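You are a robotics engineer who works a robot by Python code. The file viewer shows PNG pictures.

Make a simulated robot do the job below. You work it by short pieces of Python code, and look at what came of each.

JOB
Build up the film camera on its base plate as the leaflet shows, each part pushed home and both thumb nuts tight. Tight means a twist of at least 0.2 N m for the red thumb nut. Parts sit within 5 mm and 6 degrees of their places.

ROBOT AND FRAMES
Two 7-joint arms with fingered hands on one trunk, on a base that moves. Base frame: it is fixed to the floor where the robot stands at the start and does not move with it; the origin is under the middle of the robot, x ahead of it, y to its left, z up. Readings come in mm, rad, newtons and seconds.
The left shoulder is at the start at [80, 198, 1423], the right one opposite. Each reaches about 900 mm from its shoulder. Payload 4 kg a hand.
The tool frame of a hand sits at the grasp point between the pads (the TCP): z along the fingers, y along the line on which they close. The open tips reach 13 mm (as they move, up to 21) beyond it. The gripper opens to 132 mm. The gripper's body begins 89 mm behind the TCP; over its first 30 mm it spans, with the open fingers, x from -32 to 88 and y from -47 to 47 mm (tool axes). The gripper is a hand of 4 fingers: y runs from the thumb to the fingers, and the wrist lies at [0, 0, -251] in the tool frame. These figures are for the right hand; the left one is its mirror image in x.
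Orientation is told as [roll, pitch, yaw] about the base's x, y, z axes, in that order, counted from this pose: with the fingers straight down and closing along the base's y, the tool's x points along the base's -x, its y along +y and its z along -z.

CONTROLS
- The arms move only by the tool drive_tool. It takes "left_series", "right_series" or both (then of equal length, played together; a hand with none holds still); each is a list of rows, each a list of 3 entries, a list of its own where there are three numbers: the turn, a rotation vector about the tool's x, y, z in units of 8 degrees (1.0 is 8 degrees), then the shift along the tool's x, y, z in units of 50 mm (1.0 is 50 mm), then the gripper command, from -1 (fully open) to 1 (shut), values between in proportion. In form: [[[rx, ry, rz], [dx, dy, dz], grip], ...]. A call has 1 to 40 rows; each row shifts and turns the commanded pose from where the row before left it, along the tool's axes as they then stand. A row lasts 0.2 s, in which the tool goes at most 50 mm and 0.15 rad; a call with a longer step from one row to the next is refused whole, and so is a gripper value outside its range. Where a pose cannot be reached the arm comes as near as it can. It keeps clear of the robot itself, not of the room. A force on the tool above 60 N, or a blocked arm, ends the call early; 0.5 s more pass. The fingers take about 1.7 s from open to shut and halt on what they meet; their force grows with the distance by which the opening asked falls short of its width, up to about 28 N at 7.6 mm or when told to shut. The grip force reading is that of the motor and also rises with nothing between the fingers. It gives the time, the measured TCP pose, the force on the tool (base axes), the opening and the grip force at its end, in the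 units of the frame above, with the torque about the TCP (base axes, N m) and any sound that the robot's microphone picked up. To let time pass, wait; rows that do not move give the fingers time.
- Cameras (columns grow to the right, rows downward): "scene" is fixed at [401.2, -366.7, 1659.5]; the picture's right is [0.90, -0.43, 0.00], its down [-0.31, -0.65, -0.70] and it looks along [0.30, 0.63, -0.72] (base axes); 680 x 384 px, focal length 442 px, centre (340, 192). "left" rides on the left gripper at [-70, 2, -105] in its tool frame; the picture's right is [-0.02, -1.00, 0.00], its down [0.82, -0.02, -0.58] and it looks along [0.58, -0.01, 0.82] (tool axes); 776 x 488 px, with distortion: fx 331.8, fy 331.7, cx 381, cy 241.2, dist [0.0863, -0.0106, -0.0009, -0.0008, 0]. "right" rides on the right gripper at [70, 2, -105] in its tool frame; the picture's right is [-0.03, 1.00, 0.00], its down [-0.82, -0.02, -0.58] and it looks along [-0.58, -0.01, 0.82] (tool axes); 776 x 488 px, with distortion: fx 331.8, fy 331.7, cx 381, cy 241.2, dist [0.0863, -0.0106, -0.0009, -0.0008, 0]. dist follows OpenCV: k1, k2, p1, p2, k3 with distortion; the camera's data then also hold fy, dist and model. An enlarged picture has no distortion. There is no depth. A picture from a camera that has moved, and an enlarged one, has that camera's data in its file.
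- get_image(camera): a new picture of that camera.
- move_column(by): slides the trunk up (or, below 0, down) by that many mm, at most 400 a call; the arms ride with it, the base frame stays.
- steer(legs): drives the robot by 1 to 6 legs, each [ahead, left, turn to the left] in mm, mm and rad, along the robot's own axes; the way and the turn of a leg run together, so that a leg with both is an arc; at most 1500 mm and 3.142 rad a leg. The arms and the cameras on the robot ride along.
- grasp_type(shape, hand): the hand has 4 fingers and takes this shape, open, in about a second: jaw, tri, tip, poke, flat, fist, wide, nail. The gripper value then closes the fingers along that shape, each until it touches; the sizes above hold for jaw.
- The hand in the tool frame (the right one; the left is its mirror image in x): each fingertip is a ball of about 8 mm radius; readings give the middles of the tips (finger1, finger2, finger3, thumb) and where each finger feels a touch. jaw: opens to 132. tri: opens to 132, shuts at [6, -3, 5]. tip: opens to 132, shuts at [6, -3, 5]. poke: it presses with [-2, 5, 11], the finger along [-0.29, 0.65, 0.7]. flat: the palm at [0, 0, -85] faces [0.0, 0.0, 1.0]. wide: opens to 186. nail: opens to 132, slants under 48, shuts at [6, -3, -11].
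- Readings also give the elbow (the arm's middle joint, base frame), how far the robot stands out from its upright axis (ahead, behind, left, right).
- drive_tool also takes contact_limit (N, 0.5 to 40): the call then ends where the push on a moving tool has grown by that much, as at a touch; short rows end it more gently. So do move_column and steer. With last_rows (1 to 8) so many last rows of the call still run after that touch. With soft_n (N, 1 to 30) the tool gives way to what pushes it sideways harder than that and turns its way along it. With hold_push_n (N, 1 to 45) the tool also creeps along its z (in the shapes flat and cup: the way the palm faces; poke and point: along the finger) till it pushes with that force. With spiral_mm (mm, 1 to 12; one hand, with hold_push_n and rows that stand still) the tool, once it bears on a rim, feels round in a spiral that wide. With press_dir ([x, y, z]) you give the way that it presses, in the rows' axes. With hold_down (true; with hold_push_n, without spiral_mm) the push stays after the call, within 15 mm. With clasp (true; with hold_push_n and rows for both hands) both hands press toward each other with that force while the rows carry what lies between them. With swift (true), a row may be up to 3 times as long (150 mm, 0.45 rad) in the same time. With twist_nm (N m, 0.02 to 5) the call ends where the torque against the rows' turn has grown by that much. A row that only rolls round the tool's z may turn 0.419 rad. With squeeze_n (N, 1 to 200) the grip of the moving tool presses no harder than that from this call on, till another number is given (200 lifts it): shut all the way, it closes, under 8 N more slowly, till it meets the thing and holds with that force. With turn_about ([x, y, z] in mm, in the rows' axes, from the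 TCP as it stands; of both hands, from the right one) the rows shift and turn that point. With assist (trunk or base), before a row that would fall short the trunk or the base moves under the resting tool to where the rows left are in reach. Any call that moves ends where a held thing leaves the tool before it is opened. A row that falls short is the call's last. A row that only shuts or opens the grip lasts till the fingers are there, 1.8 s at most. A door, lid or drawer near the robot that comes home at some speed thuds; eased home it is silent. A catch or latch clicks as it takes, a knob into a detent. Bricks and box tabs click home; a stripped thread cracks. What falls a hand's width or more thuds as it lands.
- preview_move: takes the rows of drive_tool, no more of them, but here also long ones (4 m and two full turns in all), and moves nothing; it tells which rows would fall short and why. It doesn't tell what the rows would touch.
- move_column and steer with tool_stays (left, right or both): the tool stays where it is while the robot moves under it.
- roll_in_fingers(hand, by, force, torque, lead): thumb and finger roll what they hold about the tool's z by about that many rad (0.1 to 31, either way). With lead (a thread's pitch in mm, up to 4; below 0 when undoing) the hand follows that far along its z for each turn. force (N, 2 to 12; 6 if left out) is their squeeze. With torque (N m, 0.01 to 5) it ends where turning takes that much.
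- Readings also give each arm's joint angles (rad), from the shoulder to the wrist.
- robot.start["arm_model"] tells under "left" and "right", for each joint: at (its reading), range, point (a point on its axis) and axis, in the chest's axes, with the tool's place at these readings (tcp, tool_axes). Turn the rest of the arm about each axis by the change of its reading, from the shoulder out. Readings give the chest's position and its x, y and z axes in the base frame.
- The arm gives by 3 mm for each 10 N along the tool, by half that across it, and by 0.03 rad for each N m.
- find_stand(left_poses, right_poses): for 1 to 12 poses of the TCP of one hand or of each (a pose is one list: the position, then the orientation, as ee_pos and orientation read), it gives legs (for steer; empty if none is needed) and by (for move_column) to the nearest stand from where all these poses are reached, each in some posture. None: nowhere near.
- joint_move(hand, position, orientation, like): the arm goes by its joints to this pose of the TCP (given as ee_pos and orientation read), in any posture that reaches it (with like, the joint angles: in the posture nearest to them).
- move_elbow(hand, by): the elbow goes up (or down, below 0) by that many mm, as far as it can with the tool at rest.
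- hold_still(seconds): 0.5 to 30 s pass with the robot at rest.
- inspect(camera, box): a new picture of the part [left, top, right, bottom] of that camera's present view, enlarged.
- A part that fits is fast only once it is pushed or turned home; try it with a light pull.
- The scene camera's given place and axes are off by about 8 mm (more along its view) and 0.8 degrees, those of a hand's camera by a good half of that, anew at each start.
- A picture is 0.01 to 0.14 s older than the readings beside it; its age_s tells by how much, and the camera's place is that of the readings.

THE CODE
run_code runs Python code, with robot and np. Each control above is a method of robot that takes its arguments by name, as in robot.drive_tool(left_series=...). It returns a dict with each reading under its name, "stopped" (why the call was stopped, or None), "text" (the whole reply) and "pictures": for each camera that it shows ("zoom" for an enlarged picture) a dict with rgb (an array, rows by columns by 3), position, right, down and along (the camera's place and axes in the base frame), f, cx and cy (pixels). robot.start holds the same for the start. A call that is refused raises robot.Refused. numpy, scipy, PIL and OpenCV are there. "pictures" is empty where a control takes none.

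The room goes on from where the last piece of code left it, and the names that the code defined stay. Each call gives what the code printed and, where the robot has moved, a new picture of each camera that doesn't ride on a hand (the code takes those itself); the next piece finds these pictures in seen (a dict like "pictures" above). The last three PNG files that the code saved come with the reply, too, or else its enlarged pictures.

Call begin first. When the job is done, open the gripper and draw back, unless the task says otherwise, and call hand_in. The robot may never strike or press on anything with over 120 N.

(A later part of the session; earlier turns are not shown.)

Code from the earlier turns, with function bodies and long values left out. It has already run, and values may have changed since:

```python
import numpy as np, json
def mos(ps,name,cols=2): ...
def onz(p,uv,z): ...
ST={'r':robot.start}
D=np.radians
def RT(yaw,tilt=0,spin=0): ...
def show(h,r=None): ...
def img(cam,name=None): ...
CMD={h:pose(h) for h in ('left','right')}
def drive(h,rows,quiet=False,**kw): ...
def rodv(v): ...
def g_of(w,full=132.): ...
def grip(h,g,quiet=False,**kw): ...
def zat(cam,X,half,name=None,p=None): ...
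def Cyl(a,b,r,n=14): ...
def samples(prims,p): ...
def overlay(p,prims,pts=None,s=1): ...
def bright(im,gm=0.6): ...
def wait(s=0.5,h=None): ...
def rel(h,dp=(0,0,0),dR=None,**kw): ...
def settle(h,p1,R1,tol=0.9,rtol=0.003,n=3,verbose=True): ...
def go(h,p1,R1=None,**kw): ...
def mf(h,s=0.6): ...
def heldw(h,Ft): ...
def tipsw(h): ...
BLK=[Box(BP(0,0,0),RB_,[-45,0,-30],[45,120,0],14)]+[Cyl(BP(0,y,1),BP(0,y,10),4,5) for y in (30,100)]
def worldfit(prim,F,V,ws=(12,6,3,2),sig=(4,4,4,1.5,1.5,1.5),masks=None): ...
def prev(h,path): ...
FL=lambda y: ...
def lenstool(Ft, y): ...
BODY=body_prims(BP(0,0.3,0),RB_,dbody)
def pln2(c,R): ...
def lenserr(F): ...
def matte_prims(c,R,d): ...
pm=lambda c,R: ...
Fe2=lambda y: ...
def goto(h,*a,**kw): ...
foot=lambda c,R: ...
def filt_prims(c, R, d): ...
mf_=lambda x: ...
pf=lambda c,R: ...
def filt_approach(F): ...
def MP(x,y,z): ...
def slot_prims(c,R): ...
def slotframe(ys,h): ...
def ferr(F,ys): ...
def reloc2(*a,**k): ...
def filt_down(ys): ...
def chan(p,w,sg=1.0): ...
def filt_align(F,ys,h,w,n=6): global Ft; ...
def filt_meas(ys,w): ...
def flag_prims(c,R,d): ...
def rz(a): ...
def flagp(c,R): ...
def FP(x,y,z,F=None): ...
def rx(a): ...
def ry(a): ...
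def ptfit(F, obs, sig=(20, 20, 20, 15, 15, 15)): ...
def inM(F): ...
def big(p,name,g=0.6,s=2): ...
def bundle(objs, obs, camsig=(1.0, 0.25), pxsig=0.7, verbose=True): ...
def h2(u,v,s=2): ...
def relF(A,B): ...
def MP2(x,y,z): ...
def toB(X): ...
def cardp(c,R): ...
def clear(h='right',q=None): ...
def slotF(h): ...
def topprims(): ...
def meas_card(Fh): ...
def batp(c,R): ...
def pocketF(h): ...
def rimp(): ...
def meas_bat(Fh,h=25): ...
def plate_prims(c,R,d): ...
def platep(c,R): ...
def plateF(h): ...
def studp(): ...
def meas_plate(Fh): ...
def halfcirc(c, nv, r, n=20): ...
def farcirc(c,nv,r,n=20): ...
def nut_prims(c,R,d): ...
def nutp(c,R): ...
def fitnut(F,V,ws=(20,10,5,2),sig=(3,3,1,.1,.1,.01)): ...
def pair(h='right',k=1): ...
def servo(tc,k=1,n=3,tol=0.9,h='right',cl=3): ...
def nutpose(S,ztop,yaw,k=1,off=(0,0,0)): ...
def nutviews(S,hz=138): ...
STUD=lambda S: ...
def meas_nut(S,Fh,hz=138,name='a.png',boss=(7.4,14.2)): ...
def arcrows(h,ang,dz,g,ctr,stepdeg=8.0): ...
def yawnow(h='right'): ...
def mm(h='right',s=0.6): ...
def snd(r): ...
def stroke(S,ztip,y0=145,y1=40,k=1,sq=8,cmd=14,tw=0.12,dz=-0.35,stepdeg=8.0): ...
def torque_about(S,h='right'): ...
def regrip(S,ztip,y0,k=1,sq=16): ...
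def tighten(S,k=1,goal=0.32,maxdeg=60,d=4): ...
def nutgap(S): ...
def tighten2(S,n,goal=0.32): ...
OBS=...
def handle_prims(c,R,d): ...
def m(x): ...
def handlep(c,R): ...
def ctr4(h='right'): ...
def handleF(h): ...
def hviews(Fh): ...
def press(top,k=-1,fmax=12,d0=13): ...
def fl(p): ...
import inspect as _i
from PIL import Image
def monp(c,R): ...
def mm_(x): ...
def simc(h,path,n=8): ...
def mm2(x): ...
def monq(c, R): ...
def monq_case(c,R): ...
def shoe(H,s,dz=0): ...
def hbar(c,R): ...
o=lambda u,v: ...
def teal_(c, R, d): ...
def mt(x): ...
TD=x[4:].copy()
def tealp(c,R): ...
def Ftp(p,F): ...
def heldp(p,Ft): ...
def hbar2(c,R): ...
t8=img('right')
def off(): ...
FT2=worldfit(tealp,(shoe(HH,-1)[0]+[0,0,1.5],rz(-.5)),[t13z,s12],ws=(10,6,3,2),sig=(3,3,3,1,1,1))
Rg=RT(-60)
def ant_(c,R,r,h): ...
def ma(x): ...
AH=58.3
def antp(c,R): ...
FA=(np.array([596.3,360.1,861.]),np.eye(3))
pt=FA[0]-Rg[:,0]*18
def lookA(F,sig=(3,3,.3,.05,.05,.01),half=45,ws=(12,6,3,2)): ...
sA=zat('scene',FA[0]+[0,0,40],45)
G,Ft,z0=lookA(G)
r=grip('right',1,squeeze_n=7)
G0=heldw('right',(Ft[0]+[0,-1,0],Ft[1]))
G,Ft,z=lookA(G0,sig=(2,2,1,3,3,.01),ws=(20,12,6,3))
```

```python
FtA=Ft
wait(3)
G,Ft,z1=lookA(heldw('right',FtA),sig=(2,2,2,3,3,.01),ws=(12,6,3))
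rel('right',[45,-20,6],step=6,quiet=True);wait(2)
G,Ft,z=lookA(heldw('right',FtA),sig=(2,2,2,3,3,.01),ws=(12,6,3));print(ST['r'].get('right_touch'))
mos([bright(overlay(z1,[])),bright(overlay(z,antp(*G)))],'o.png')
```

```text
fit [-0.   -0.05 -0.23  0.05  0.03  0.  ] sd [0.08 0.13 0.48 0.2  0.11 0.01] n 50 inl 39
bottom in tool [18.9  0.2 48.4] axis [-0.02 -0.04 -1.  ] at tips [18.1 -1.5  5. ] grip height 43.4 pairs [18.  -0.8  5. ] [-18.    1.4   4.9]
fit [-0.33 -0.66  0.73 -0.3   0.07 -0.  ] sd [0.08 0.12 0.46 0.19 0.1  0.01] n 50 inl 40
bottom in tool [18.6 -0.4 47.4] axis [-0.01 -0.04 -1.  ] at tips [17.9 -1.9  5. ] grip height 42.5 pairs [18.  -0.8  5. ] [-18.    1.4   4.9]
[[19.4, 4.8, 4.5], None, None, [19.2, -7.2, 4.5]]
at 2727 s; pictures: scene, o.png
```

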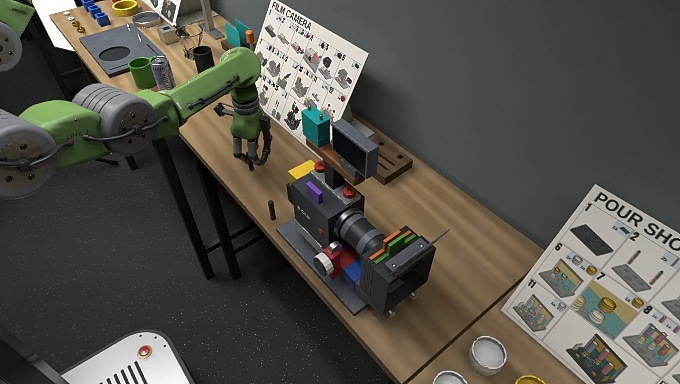

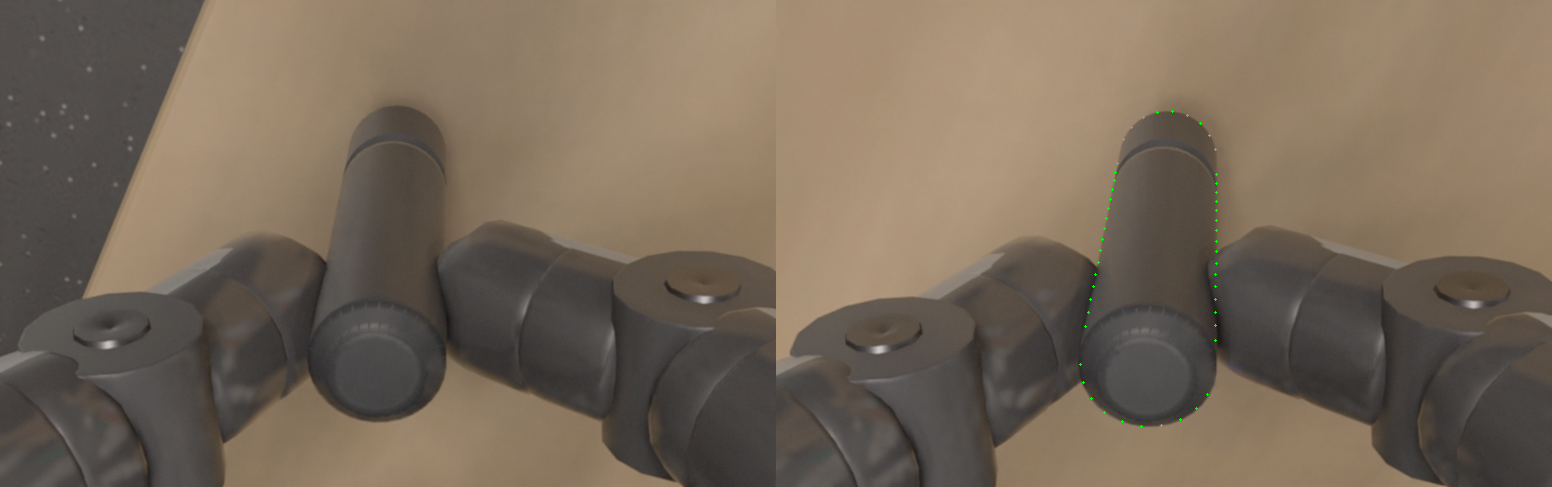

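```python
FtA=(np.array([18.8,-0.1,48.0]),Ft[1])
def pin(F,s): return F[0]+F[1]@[0,s*TD[3],TD[2]+11]
def upright(R0,Ft):
    z=(R0@Ft[1])[:,2];ax=np.cross(z,[0,0,1]);return rodv(ax)@R0
Rp=upright(RT(-90),FtA);pf=pin(FT2,-1);pt=pf+[0,0,10]-Rp@FtA[0];print(pf,pt)
path=[([660,290,1150],RT(-75)),([680,190,1250],Rp),(pt+[0,0,2],Rp)]
simc('right',path);prev('right',path)
for p,R in path: goto('right',p,R,step=20,rstep=.06,quiet=True)
goto('left',[600,420,1220],RT(-20,45,180),quiet=True)
goto('left',[575,165,1195],RT(-42,55,180),quiet=True,step=30);wait(.8);show('left');show('right')
G,Ft,zr=lookA(heldw('right',FtA),sig=(2,2,2,3,3,.01),ws=(12,6,3),half=55)
l1=img('left');zl=zat('left',pf+[0,0,15],60,p=l1);zs=zat('scene',pf+[0,0,10],60)
mos([overlay(p,antp(*G)+tealp(*FT2)) for p in (zr,zl,zs)]+[l1],'o.png')
```

```text
[ 672.13   66.01 1190.29] [ 673.9    47.92 1248.53]
  sim [ 660.  290. 1150.] [-0.33  0.64  0.94  0.35  2.15  2.51  2.22] el [ 378.  193. 1326.] err 0.000 bat 135
  sim [ 680.  190. 1250.] [-0.16  0.91  1.02  0.06  1.95  2.74  2.11] el [ 399.  149. 1410.] err 0.000 teal 203
  sim [ 673.9    47.92 1250.53] [0.09 0.84 1.1  0.07 1.89 2.79 1.81] el [ 392.   80. 1405.] err 0.001 monitor 225
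  sim [ 660.  290. 1150.] [-0.33  0.64  0.94  0.35  2.15  2.51  2.22] el [ 378.  193. 1326.] err 0.000
  sim [ 680.  190. 1250.] [-0.16  0.91  1.02  0.06  1.95  2.74  2.11] el [ 399.  149. 1410.] err 0.000
  sim [ 673.9    47.92 1250.53] [0.09 0.84 1.1  0.07 1.89 2.79 1.81] el [ 392.   80. 1405.] err 0.001
10 every row is in reach
L t 2739.7 p [ 574.5  163.9 1198. ] z[0.607, -0.545, -0.578] y[-0.666, -0.746, 0.002] F [-0.1 -0.1  1. ] M [-0.03 -0.02 -0.02] op 131.3 gf 0.0 q [-0.59 -0.26  1.05  1.5   0.59 -1.6  -1.2 ] el [ 209.  444. 1168.] 
R t 2739.7 p [ 675.6   46.  1250.2] z[-0.034, -0.017, -0.999] y[0.999, 0.006, -0.034] F [ 0.1  0.4 -0.2] M [0.01 0.05 0.01] op 7.3 gf 7.1 q [0.09 0.83 1.1  0.08 1.89 2.79 1.8 ] el [ 391.   79. 1404.] 
fit [ 0.88 -0.35  2.05 -0.67  0.09 -0.  ] sd [0.06 0.17 0.53 0.24 0.1  0.01] n 48 inl 39
bottom in tool [18.4  0.7 45.9] axis [-0.   -0.03 -1.  ] at tips [18.3 -0.6  5. ] grip height 40.9 pairs [18.  -0.8  5. ] [-18.    1.4   4.9]
at 2740 s; pictures: scene, o.png
```

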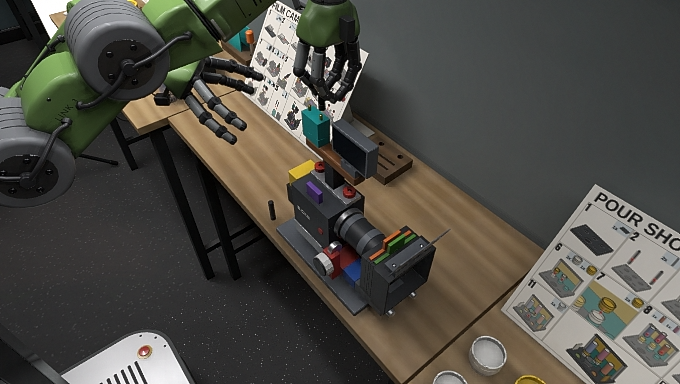

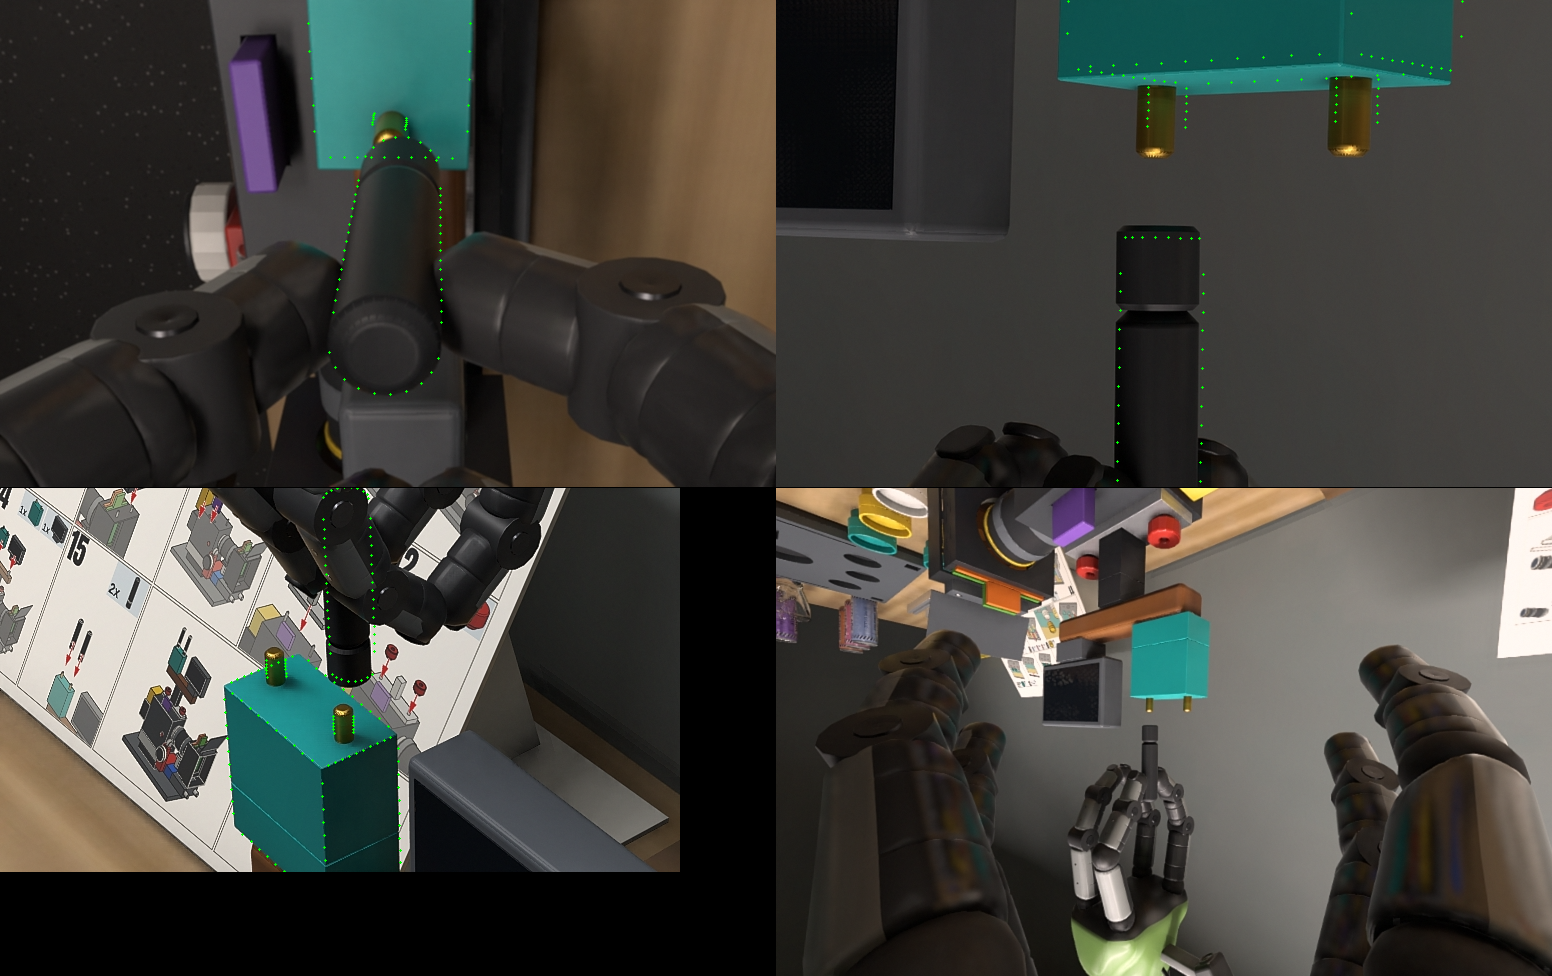

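```python
def lowp(c,R):
    z=R[:,2]
    return [Cyl(c+z*1.5,c+z*11,6.45,n=12),Cyl(c+z*16,c+z*24,6.45,n=6),halfcirc(c,z,5.6)]
def pinp(c,R):
    z=R[:,2]
    return [Cyl(c-z*10,c-z*2.5,2.95,n=12),farcirc(c-z*.3,z,2.0,n=16)]
def meas(Pw,Gw,ws=(12,6,3,2),name='o.png'):
    wait(.5)
    zl=zat('left',Pw[0]+[0,0,12],60);zs=zat('scene',Pw[0]+[0,0,10],60)
    Tl=worldfit(tealp,FT2,[zl],ws=(16,8,4,2),sig=(2,2,2,.3,.3,.3))
    d=Tl[0]-FT2[0];zl['position']=zl['position']-d
    P=worldfit(pinp,Pw,[zl,zs],ws=(6,3,2),sig=(2,2,1,.01,.01,.01))
    A=worldfit(lowp,Gw,[zl,zs],ws=ws,sig=(3,3,3,1,1,.01))
    mos([bright(overlay(p,lowp(*A)+pinp(*P))) for p in (zl,zs)],name)
    print('offset',(A[0]-P[0]).round(2),'axis',A[1][:,2].round(3));return P,A
P,A=meas((pf,np.eye(3)),(pf+[1.7,-.7,11],np.eye(3)))
```

```text
fit [-3.19  0.83  1.92 -0.26 -0.46 -0.39] sd [0.67 0.56 0.08 0.08 0.14 0.22] n 68 inl 56
fit [-0.1  -0.23  0.16 -0.    0.   -0.  ] sd [0.05 0.05 0.07 0.01 0.01 0.01] n 64 inl 60
fit [ 0.45 -0.35 -0.69 -1.    0.06  0.  ] sd [0.08 0.08 0.06 0.36 0.36 0.01] n 85 inl 76
offset [ 2.24 -0.83 10.15] axis [0.   0.02 1.  ]
at 2740 s; pictures: scene, o.png
```

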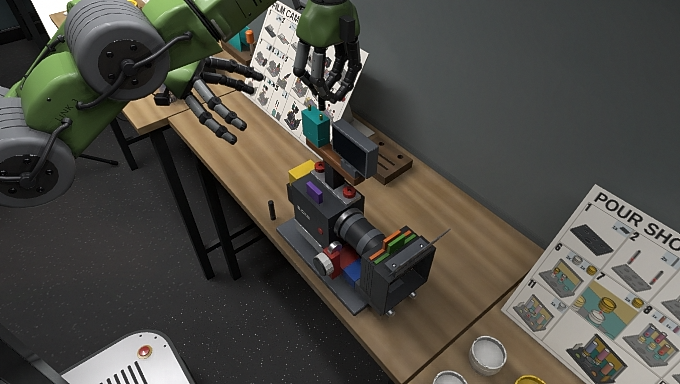

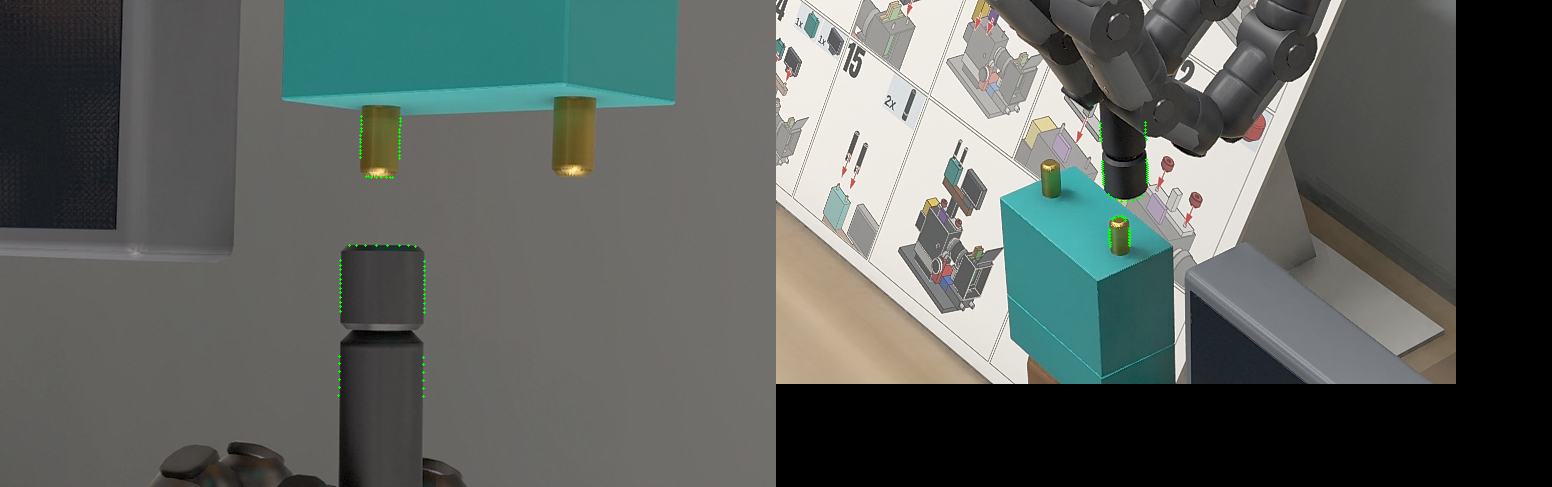

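```python
o=A[0]-P[0]
rel('right',[-o[0],-o[1],-o[2]+3.5],step=1.5,quiet=True,contact_limit=1.5)
P,A=meas(P,(P[0]+[0,0,3.5],A[1]))
```

```text
fit [-3.41  0.97  1.94 -0.26 -0.45 -0.34] sd [0.69 0.57 0.09 0.09 0.14 0.24] n 66 inl 56
fit [ 0.02  0.02  0.12 -0.    0.    0.  ] sd [0.05 0.05 0.06 0.01 0.01 0.01] n 64 inl 62
fit [-0.1   0.77  2.06 -0.09  0.06 -0.  ] sd [0.07 0.08 0.06 0.37 0.36 0.01] n 85 inl 72
offset [-0.12  0.75  5.45] axis [0.   0.02 1.  ]
at 2743 s; pictures: scene, o.png
```

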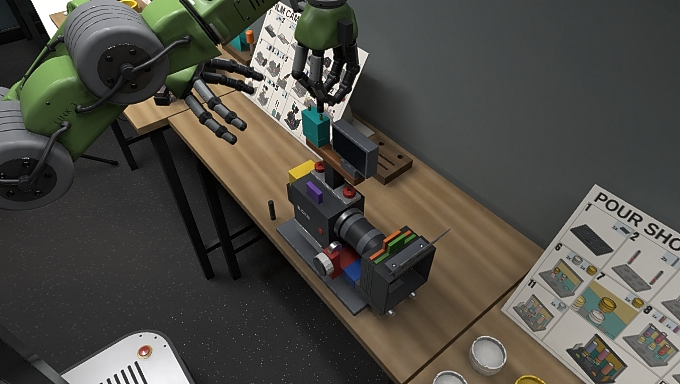

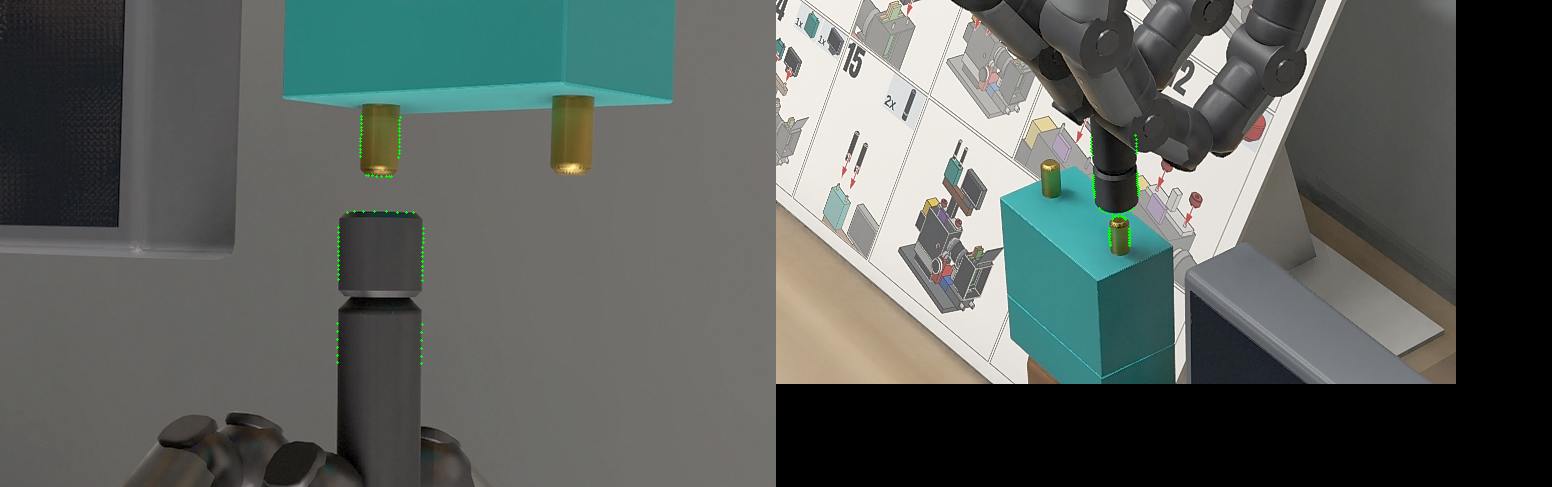

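```python
r=rel('right',[0.1,-0.6,-9.5],step=1,quiet=True,contact_limit=1.5);print(r['stopped'] is not None,mf('right'))
zl=zat('left',P[0]+[0,0,12],60);zs=zat('scene',P[0]+[0,0,10],60)
mos([bright(zl['rgb']),bright(zs['rgb'])],'o.png')
```

```text
False [-0.11 -0.14  0.48]
at 2746 s; pictures: scene, o.png
```

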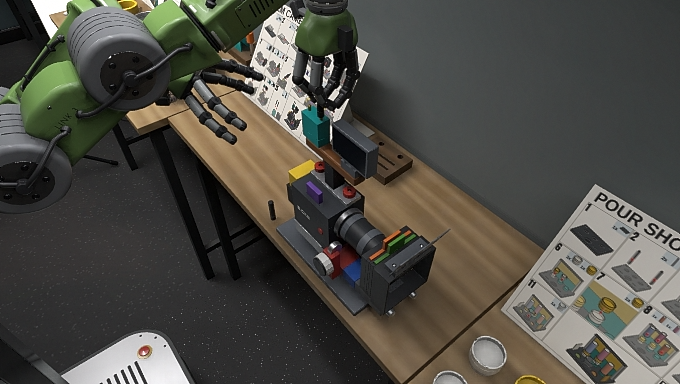

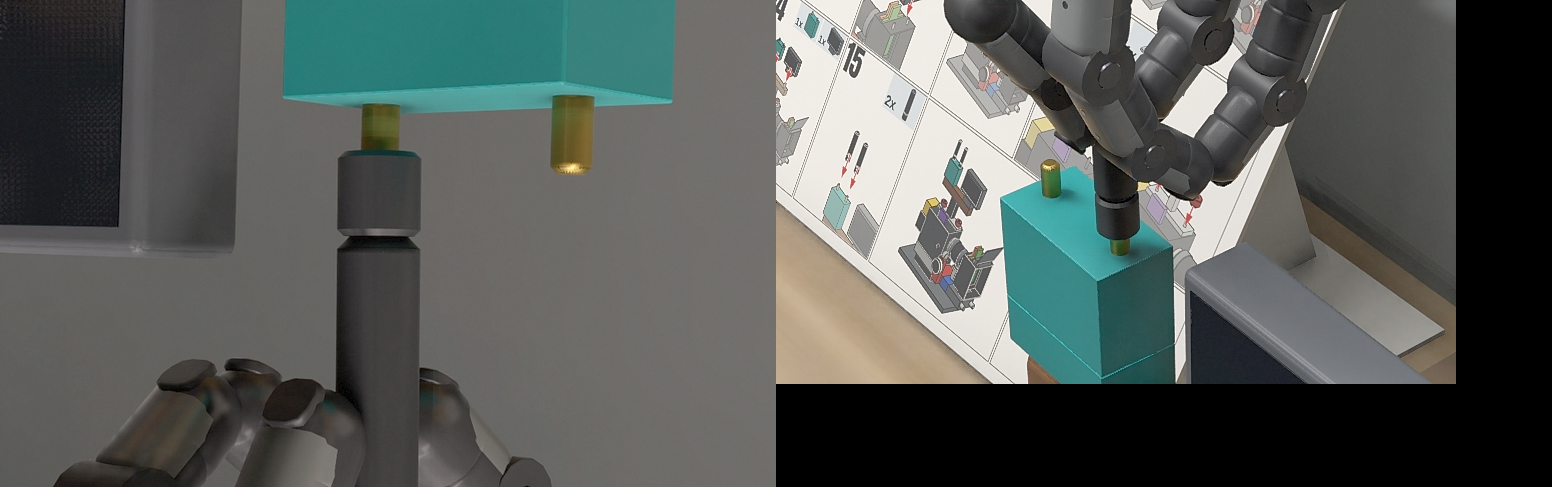

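```python
r=rel('right',[0,0,-8.5],step=1,quiet=True,contact_limit=2);print(r['stopped'] is not None,snd(r),mf('right'))
for i in range(4):
    f=mf('right')
    if f[2]>2:break
    r=rel('right',[0,0,-1.3],step=1,quiet=True);print(snd(r),mf('right'))
zl=zat('left',P[0]+[0,0,12],60);zs=zat('scene',P[0]+[0,0,10],60)
mos([bright(zl['rgb']),bright(zs['rgb'])],'o.png')
```

```text
False [] [-0.15  0.39  0.09]
[] [ 0.06 -0.12  1.29]
['heard: snap'] [0.44 0.13 3.34]
at 2753 s; pictures: scene, o.png
```

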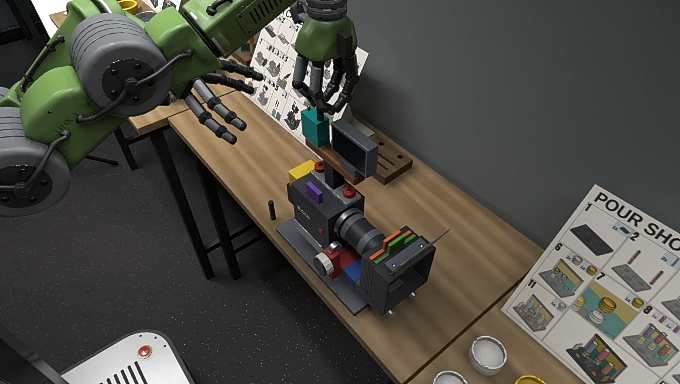

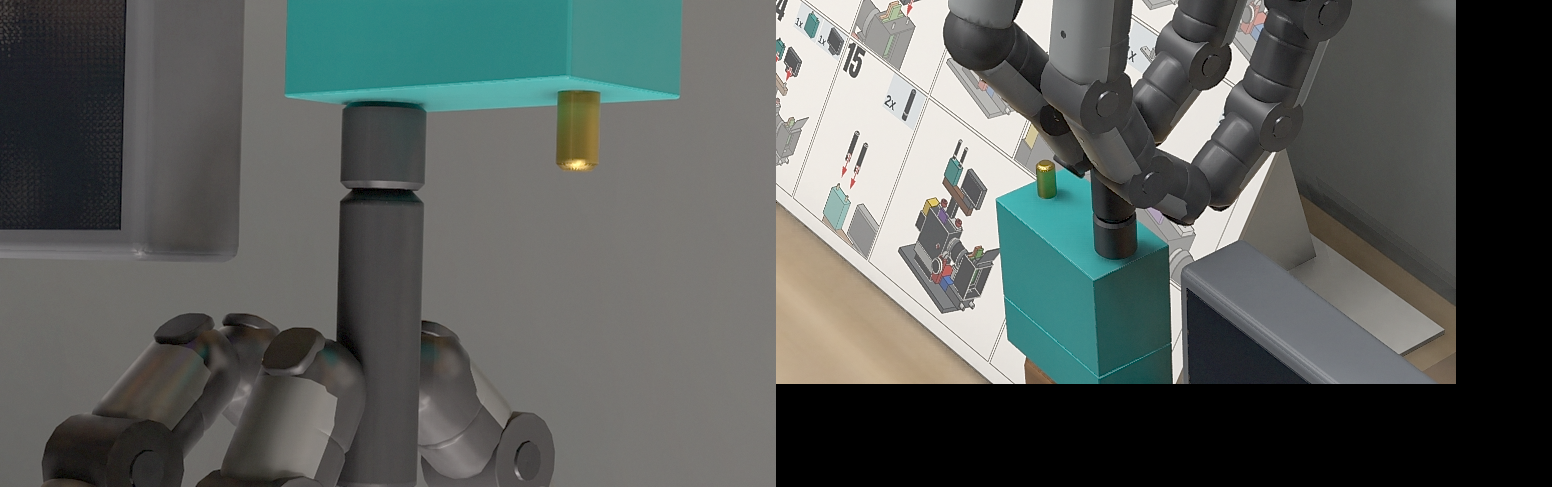

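```python
rel('right',[0,0,1.5],step=1,quiet=True);print(mf('right'))
grip('right',g_of(30),squeeze_n=200,quiet=True);wait(.5)
rel('right',[0,0,28],step=4,quiet=True,contact_limit=2);wait(.5);show('right')
zl=zat('left',P[0]+[0,0,12],80);zs=zat('scene',P[0]+[0,0,10],60)
mos([bright(zl['rgb']),bright(zs['rgb'])],'o.png')
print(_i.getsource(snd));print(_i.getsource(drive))
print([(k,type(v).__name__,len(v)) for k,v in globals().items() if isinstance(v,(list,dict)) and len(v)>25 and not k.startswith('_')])
print(ST['r']['stops so far'], ST.keys())
```

```text
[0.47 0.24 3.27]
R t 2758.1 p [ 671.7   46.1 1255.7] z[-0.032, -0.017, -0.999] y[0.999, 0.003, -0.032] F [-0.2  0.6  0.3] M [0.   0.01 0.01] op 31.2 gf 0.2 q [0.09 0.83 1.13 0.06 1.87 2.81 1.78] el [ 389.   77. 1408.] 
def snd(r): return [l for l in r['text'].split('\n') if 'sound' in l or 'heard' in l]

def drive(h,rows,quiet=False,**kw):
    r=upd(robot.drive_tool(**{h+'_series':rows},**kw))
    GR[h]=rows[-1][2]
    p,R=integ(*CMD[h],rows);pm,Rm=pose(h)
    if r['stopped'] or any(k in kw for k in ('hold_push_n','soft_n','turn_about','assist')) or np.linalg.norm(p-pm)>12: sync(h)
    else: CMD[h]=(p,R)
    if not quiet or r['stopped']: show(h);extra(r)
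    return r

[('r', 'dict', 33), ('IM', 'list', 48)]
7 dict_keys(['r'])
at 2758 s; pictures: scene, o.png
```

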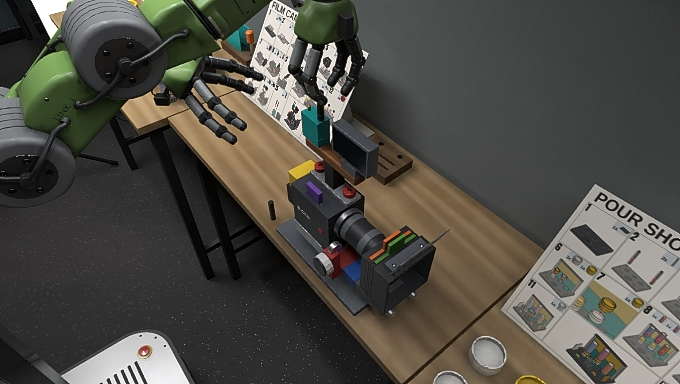

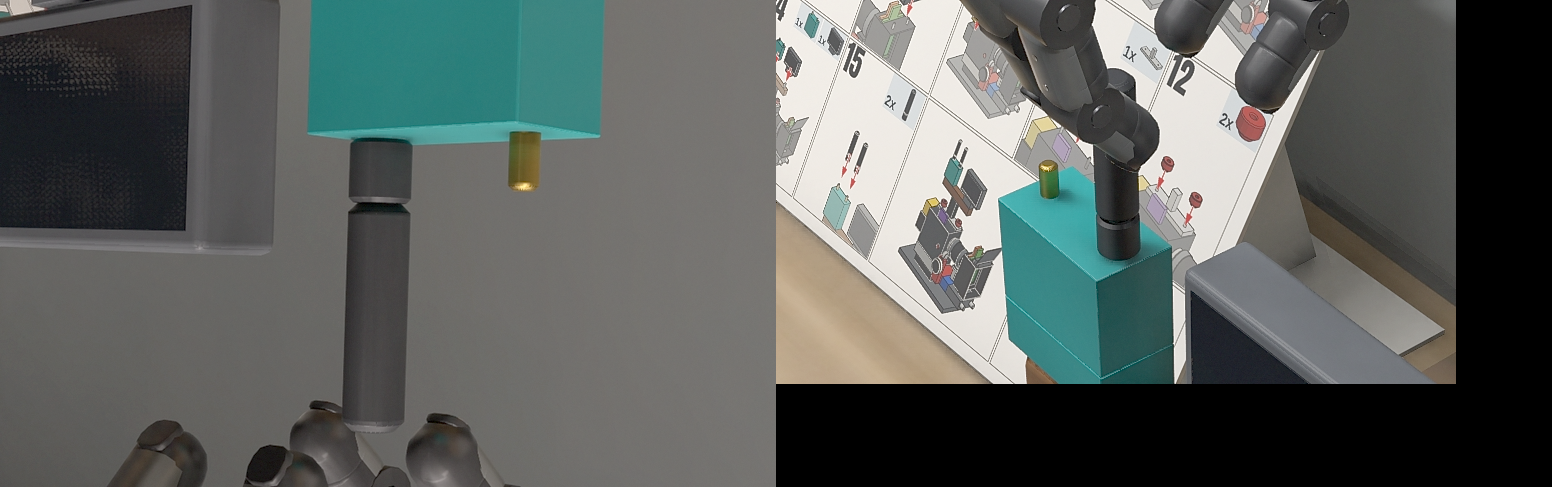

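```python
import linecache,re
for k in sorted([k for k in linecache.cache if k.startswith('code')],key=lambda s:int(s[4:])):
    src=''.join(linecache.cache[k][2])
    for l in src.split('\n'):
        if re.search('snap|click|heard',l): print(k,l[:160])
SND=[]
def upd(r):
    if 'right_ee_pos' in r: ST['r']=r
    s=snd(r)
    if s: SND.append((r['t'],s));print('>>>',r['t'],s)
    return r
def bb(prims):
    P=samples(prims,{'position':np.array([500.,300,1300])})[0];return P.min(0).round(1),P.max(0).round(1)
print(bb(BODY));print(bb(BLK) if isinstance(BLK,list) else BLK)
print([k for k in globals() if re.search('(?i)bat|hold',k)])
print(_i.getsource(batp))
for uv in [(624/2,100/2),(796/2,84/2),(623/2,123/2),(792/2,107/2)]: print(onz(t8,uv,1010).round(1),onz(t8,uv,1045).round(1))
B0=zat('scene',[605,165,930],110,name='z.png')
```

```text
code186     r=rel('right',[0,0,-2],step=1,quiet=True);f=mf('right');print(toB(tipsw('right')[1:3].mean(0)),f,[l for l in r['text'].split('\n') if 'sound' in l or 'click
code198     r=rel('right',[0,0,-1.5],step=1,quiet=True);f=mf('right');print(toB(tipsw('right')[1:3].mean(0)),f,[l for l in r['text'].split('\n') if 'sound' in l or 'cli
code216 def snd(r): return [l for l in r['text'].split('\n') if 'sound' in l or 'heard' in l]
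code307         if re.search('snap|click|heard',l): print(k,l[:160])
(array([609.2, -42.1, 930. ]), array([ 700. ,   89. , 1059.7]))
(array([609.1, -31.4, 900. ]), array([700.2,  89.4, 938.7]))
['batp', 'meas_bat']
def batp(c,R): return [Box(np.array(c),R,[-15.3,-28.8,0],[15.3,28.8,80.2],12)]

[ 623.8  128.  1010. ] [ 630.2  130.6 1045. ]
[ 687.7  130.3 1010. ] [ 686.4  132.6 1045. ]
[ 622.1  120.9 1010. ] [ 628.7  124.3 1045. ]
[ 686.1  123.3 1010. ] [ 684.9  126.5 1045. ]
at 2758 s; pictures: z.png
```

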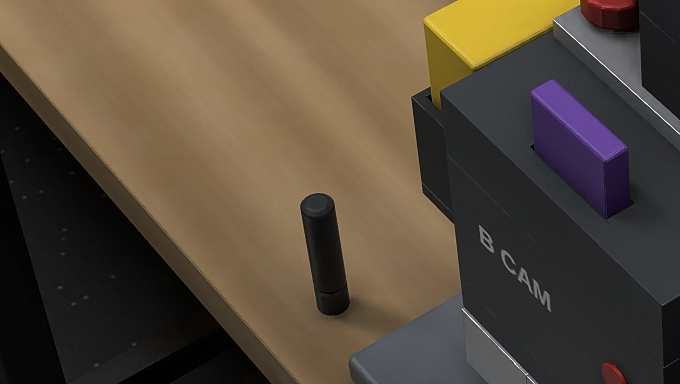

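```python
OBS['bat']=([620,89,930],[690,132,1068]);OBS['body']=([608,-35,860],[703,90,1042]);OBS['ant']=([664,58,1179],[681,110,1240])
goto('left',[600,420,1220],RT(-20,45,180),quiet=True)
goto('left',[590,640,1250],RT(0,35,170),quiet=True)
cA=onz(B0,(318,201),919.3);print(cA,onz(B0,(334,305),861.3))
Rg=RT(-45,4);print(Rg.round(2))
FA=(np.array([cA[0],cA[1],861.]),np.eye(3))
Rg=rodv(D(4)*np.array([-.707,-.707,0]))@RT(-45);print(Rg.round(2))
pt=FA[0]+[0,0,43]-Rg@[-18,0,5];print(pt)
path=[([672,50,1262],CMD['right'][1]),([672,190,1255],RT(-80)),([620,230,1150],RT(-60)),(pt+[-10,20,100],Rg),(pt+[0,0,50],Rg),(pt,Rg)]
simc('right',path);prev('right',path)
```

```text
[600.48 174.06 919.3 ] [599.11 172.17 861.3 ]
[[-0.71  0.71  0.05]
 [ 0.71  0.71 -0.05]
 [-0.07  0.   -1.  ]]
[[-0.71  0.71  0.05]
 [ 0.71  0.71 -0.05]
 [-0.07 -0.   -1.  ]]
[587.54 187.   907.73]
  sim [ 672.   50. 1262.] [0.09 0.87 1.1  0.06 1.85 2.83 1.77] el [ 392.   80. 1405.] err 0.025 ant 193
  sim [ 672.  190. 1255.] [-0.16  0.83  1.12  0.1   1.88  2.83  1.86] el [ 388.  146. 1397.] err 0.023 ant 197
  sim [ 620.  230. 1150.] [-0.25  0.33  1.32  0.35  2.01  2.68  1.74] el [ 337.  159. 1306.] err 0.000 ant 150
  sim [ 577.54  207.   1007.73] [-0.26 -0.08  1.2   0.74  2.24  2.3   1.75] el [ 272.  143. 1206.] err 0.000 ant 93
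  sim [587.54 187.   957.73] [-0.21 -0.04  1.05  0.76  2.35  2.13  1.82] el [ 275.  137. 1187.] err 0.000 teal 66
  sim [587.54 187.   907.73] [-0.21 -0.    0.9   0.75  2.44  1.97  1.91] el [ 274.  137. 1171.] err 0.000 teal 64
  sim [ 672.   50. 1262.] [0.09 0.87 1.1  0.06 1.85 2.83 1.77] el [ 392.   80. 1405.] err 0.025
  sim [ 672.  190. 1255.] [-0.16  0.83  1.12  0.1   1.88  2.83  1.86] el [ 388.  146. 1397.] err 0.023
  sim [ 620.  230. 1150.] [-0.25  0.33  1.32  0.35  2.01  2.68  1.74] el [ 337.  159. 1306.] err 0.000
  sim [ 577.54  207.   1007.73] [-0.26 -0.08  1.2   0.74  2.24  2.3   1.75] el [ 272.  143. 1206.] err 0.000
  sim [587.54 187.   957.73] [-0.21 -0.04  1.05  0.76  2.35  2.13  1.82] el [ 275.  137. 1187.] err 0.000
  sim [587.54 187.   907.73] [-0.21 -0.    0.9   0.75  2.44  1.97  1.91] el [ 274.  137. 1171.] err 0.000
12 every row is in reach
at 2763 s; pictures: scene
```

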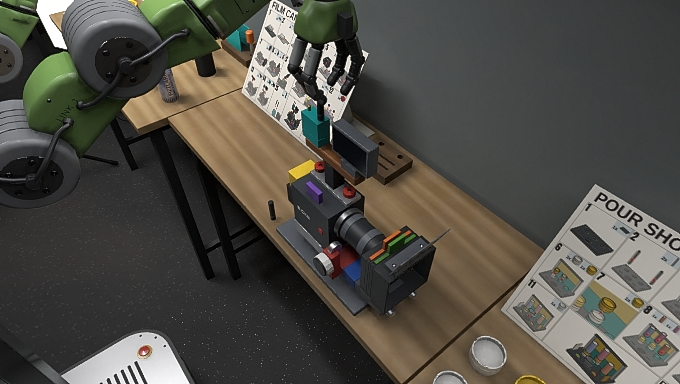

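```python
goto('right',[673,170,1257],CMD['right'][1],step=15,quiet=True,contact_limit=3)
goto('right',[620,230,1150],RT(-60),quiet=True)
goto('right',pt+[-10,20,100],Rg,quiet=True,step=30)
go('right',pt+[0,0,45],Rg,step=15);wait(.6)
B1=zat('scene',FA[0]+[0,0,30],60)
G,Ft,z=lookA(FA,sig=(3,3,.3,.05,.05,.01),ws=(20,10,5,2));print(G[0])
p=img('right')
mos([bright(overlay(z,antp(*G))),overlay(B1,antp(*G)),p],'o.png');print(clear())
```

```text
R t 2774.8 p [586.3 187.6 951.6] z[0.052, -0.05, -0.997] y[0.711, 0.704, 0.002] F [0.7 0.2 0.6] M [-0.02 -0.01  0.02] op 31.2 gf 0.1 q [-0.21 -0.06  1.06  0.74  2.37  2.09  1.85] el [ 270.  136. 1191.] 
fit [ 1.09 -1.01 -0.13  0.01 -0.   -0.  ] sd [0.14 0.15 0.24 0.05 0.05 0.01] n 47 inl 38
bottom in tool [-13.7  -0.1  90.8] axis [-0.07  0.   -1.  ] at tips [-19.9   0.    5. ] grip height 86.0 pairs [18.  -0.   4.9] [-18.2   0.7   5. ]
[601.58 173.05 860.87]
{'body': 141, 'top': 125, 'post': 166, 'matte': 296, 'flag': 343, 'lens': 235, 'handle': 94, 'shoes': 101, 'monitor': 138, 'bat': 102, 'teal': 65, 'ant': 71}
at 2775 s; pictures: scene, o.png
```

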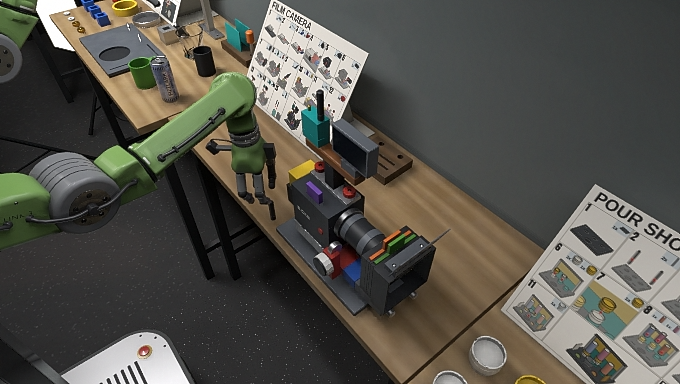

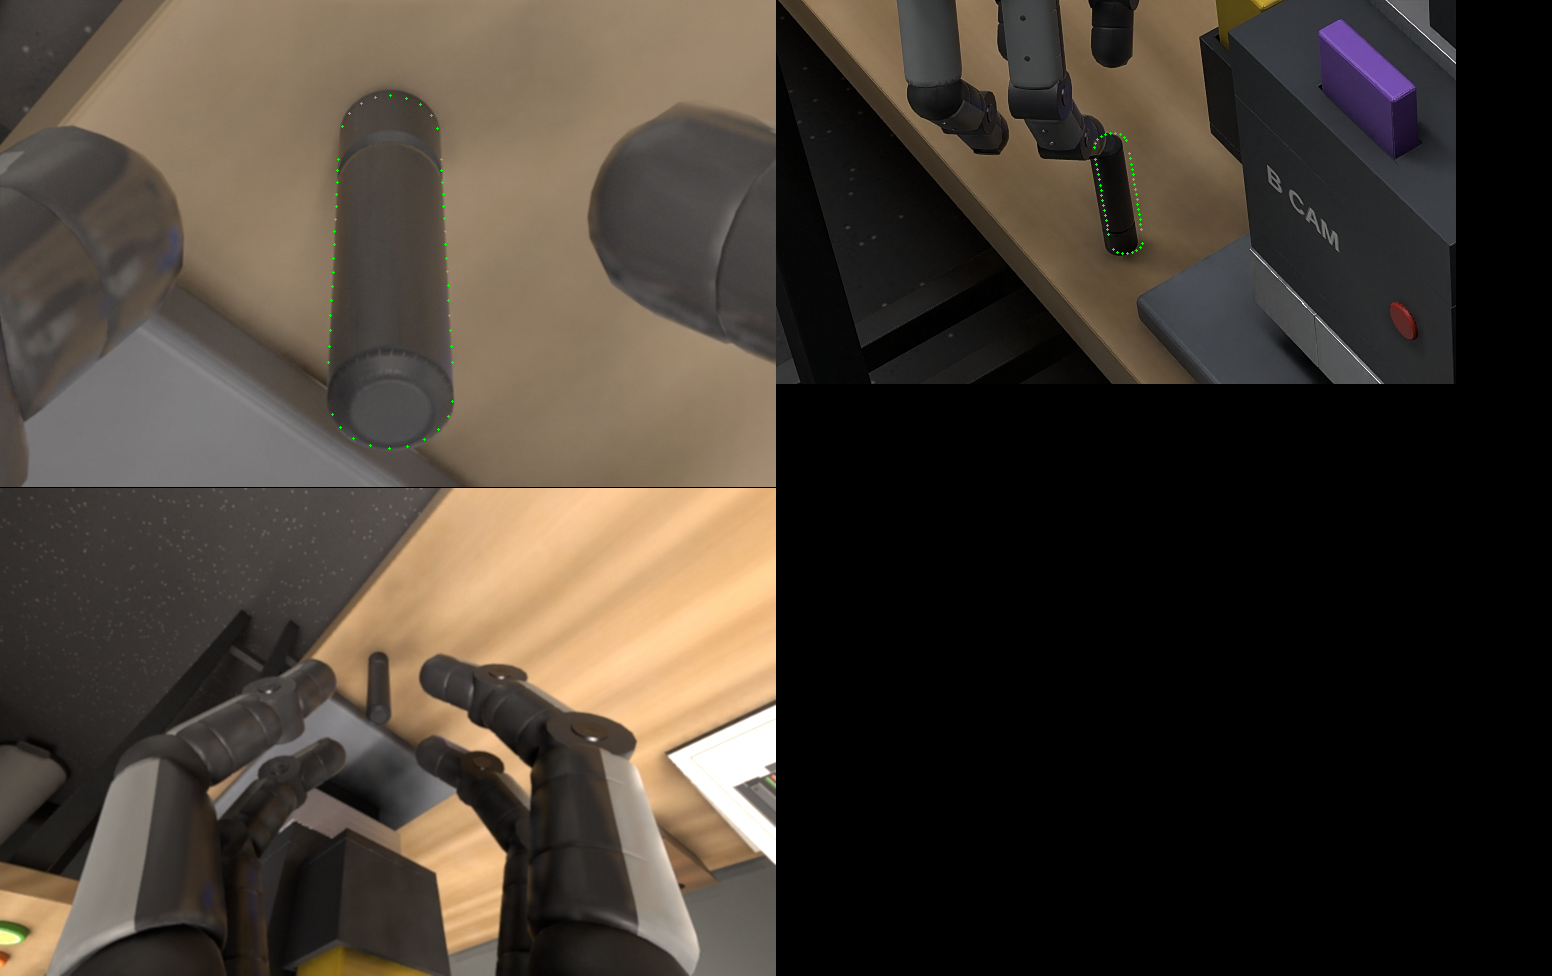

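```python
FA=(np.array([601.,173.3,861.]),np.eye(3));pt=FA[0]+[0,0,43]-Rg@[-18,0,5]
r=goto('right',pt,Rg,step=3,contact_limit=2.5,quiet=True);print(r['stopped'])
settle('right',pt,Rg);grip('right',g_of(23),quiet=True);wait(.6)
G,Ft,z=lookA(FA,sig=(3,3,.3,.05,.05,.01),ws=(20,10,5,2));print(G[0])
B1=zat('scene',FA[0]+[0,0,30],60)
Gs=worldfit(antp,G,[B1],ws=(8,4,2),sig=(3,3,.1,.01,.01,.01))
Image.fromarray(bright(overlay(z,antp(*G),tipsw('right')))).save('a.png')
Image.fromarray(bright(overlay(B1,antp(*Gs),tipsw('right'),s=2))).save('b.png')
```

```text
None
R t 2780.5 p [588.2 187.1 906.4] z[0.051, -0.049, -0.997] y[0.705, 0.709, 0.001] F [ 0.4 -0.3 -0.7] M [-0.05 -0.02 -0.02] op 31.2 gf 0.1 q [-0.21 -0.01  0.92  0.73  2.45  1.95  1.92] el [ 275.  136. 1177.] 
fit [ 0.32  0.76 -0.07 -0.    0.01  0.  ] sd [0.16 0.17 0.2  0.05 0.05 0.01] n 45 inl 34
bottom in tool [-15.4  -0.   46.6] axis [-0.07  0.   -1.  ] at tips [-18.3   0.    5. ] grip height 41.7 pairs [18.4  0.   5.4] [-17.8   0.2   5.8]
[601.32 174.06 860.93]
fit [-1.06  0.3   0.   -0.    0.    0.  ] sd [0.12 0.2  0.1  0.01 0.01 0.01] n 50 inl 34
at 2782 s; pictures: scene, a.png, b.png
```

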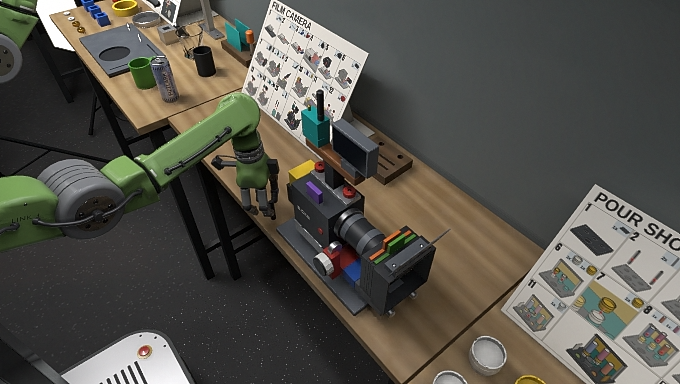

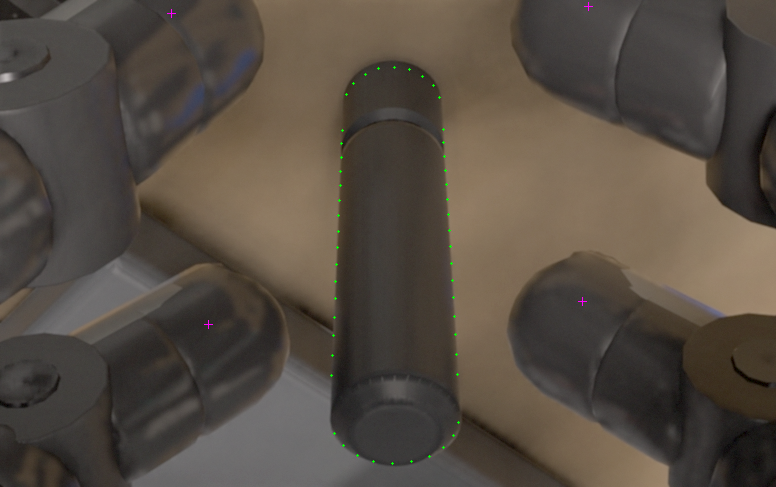

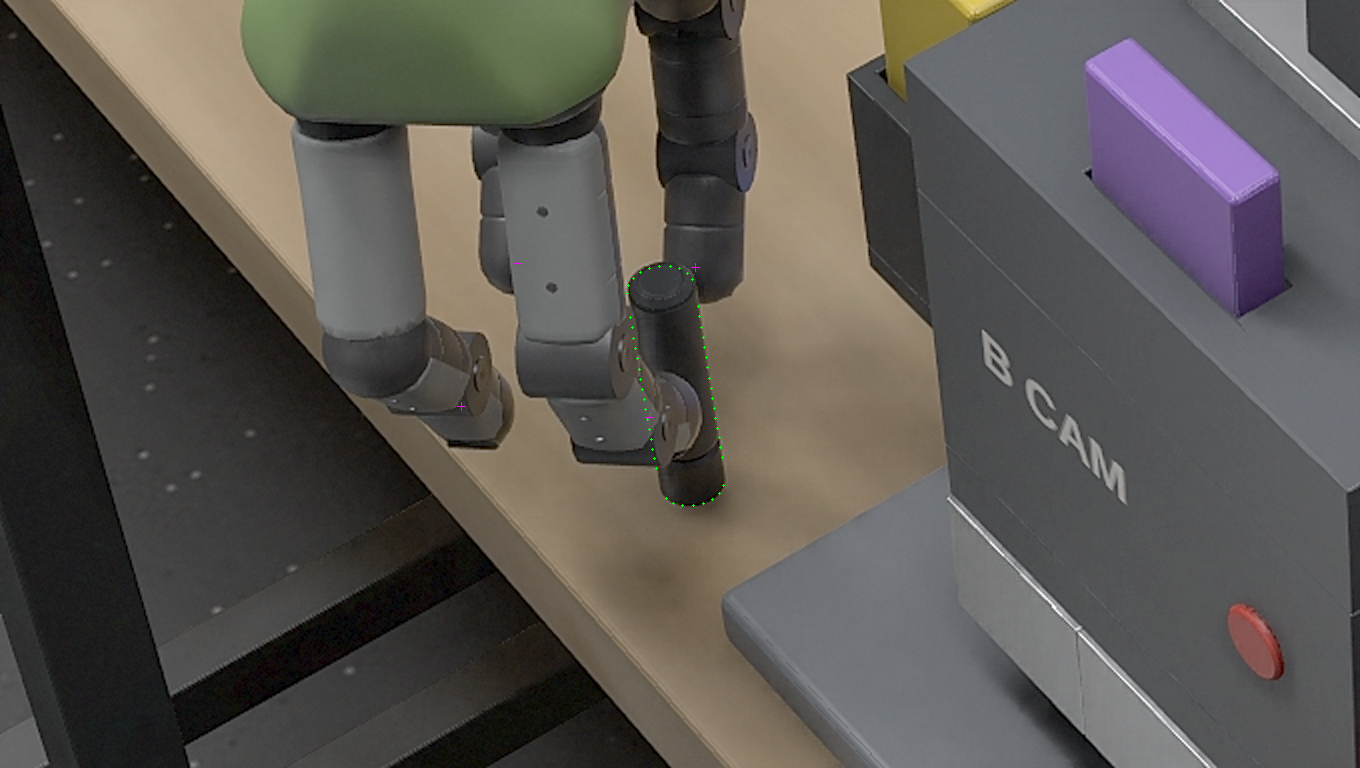

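```python
rel('right',np.array([-.71,.71,0])*1.8+[0,0,0.8],step=1,quiet=True);wait(.6)
G,Ft,z=lookA(G,sig=(3,3,.3,.05,.05,.01),ws=(20,10,5,2));print(G[0])
B1=zat('scene',FA[0]+[0,0,30],60)
Image.fromarray(bright(overlay(z,[],[G[0]+[0,0,42]]))).save('a.png')
Image.fromarray(bright(overlay(B1,[],[Gs[0]+[0,0,42]],s=2))).save('b.png')
```

```text
fit [ 1.58 -1.09 -0.17  0.01 -0.01 -0.  ] sd [0.18 0.19 0.22 0.05 0.05 0.01] n 48 inl 34
bottom in tool [-18.3   1.4  48.5] axis [-0.07  0.   -1.  ] at tips [-21.4   1.4   5. ] grip height 43.6 pairs [18.4  0.   5.4] [-17.8   0.2   5.8]
[602.91 172.97 860.75]
at 2784 s; pictures: scene, a.png, b.png
```

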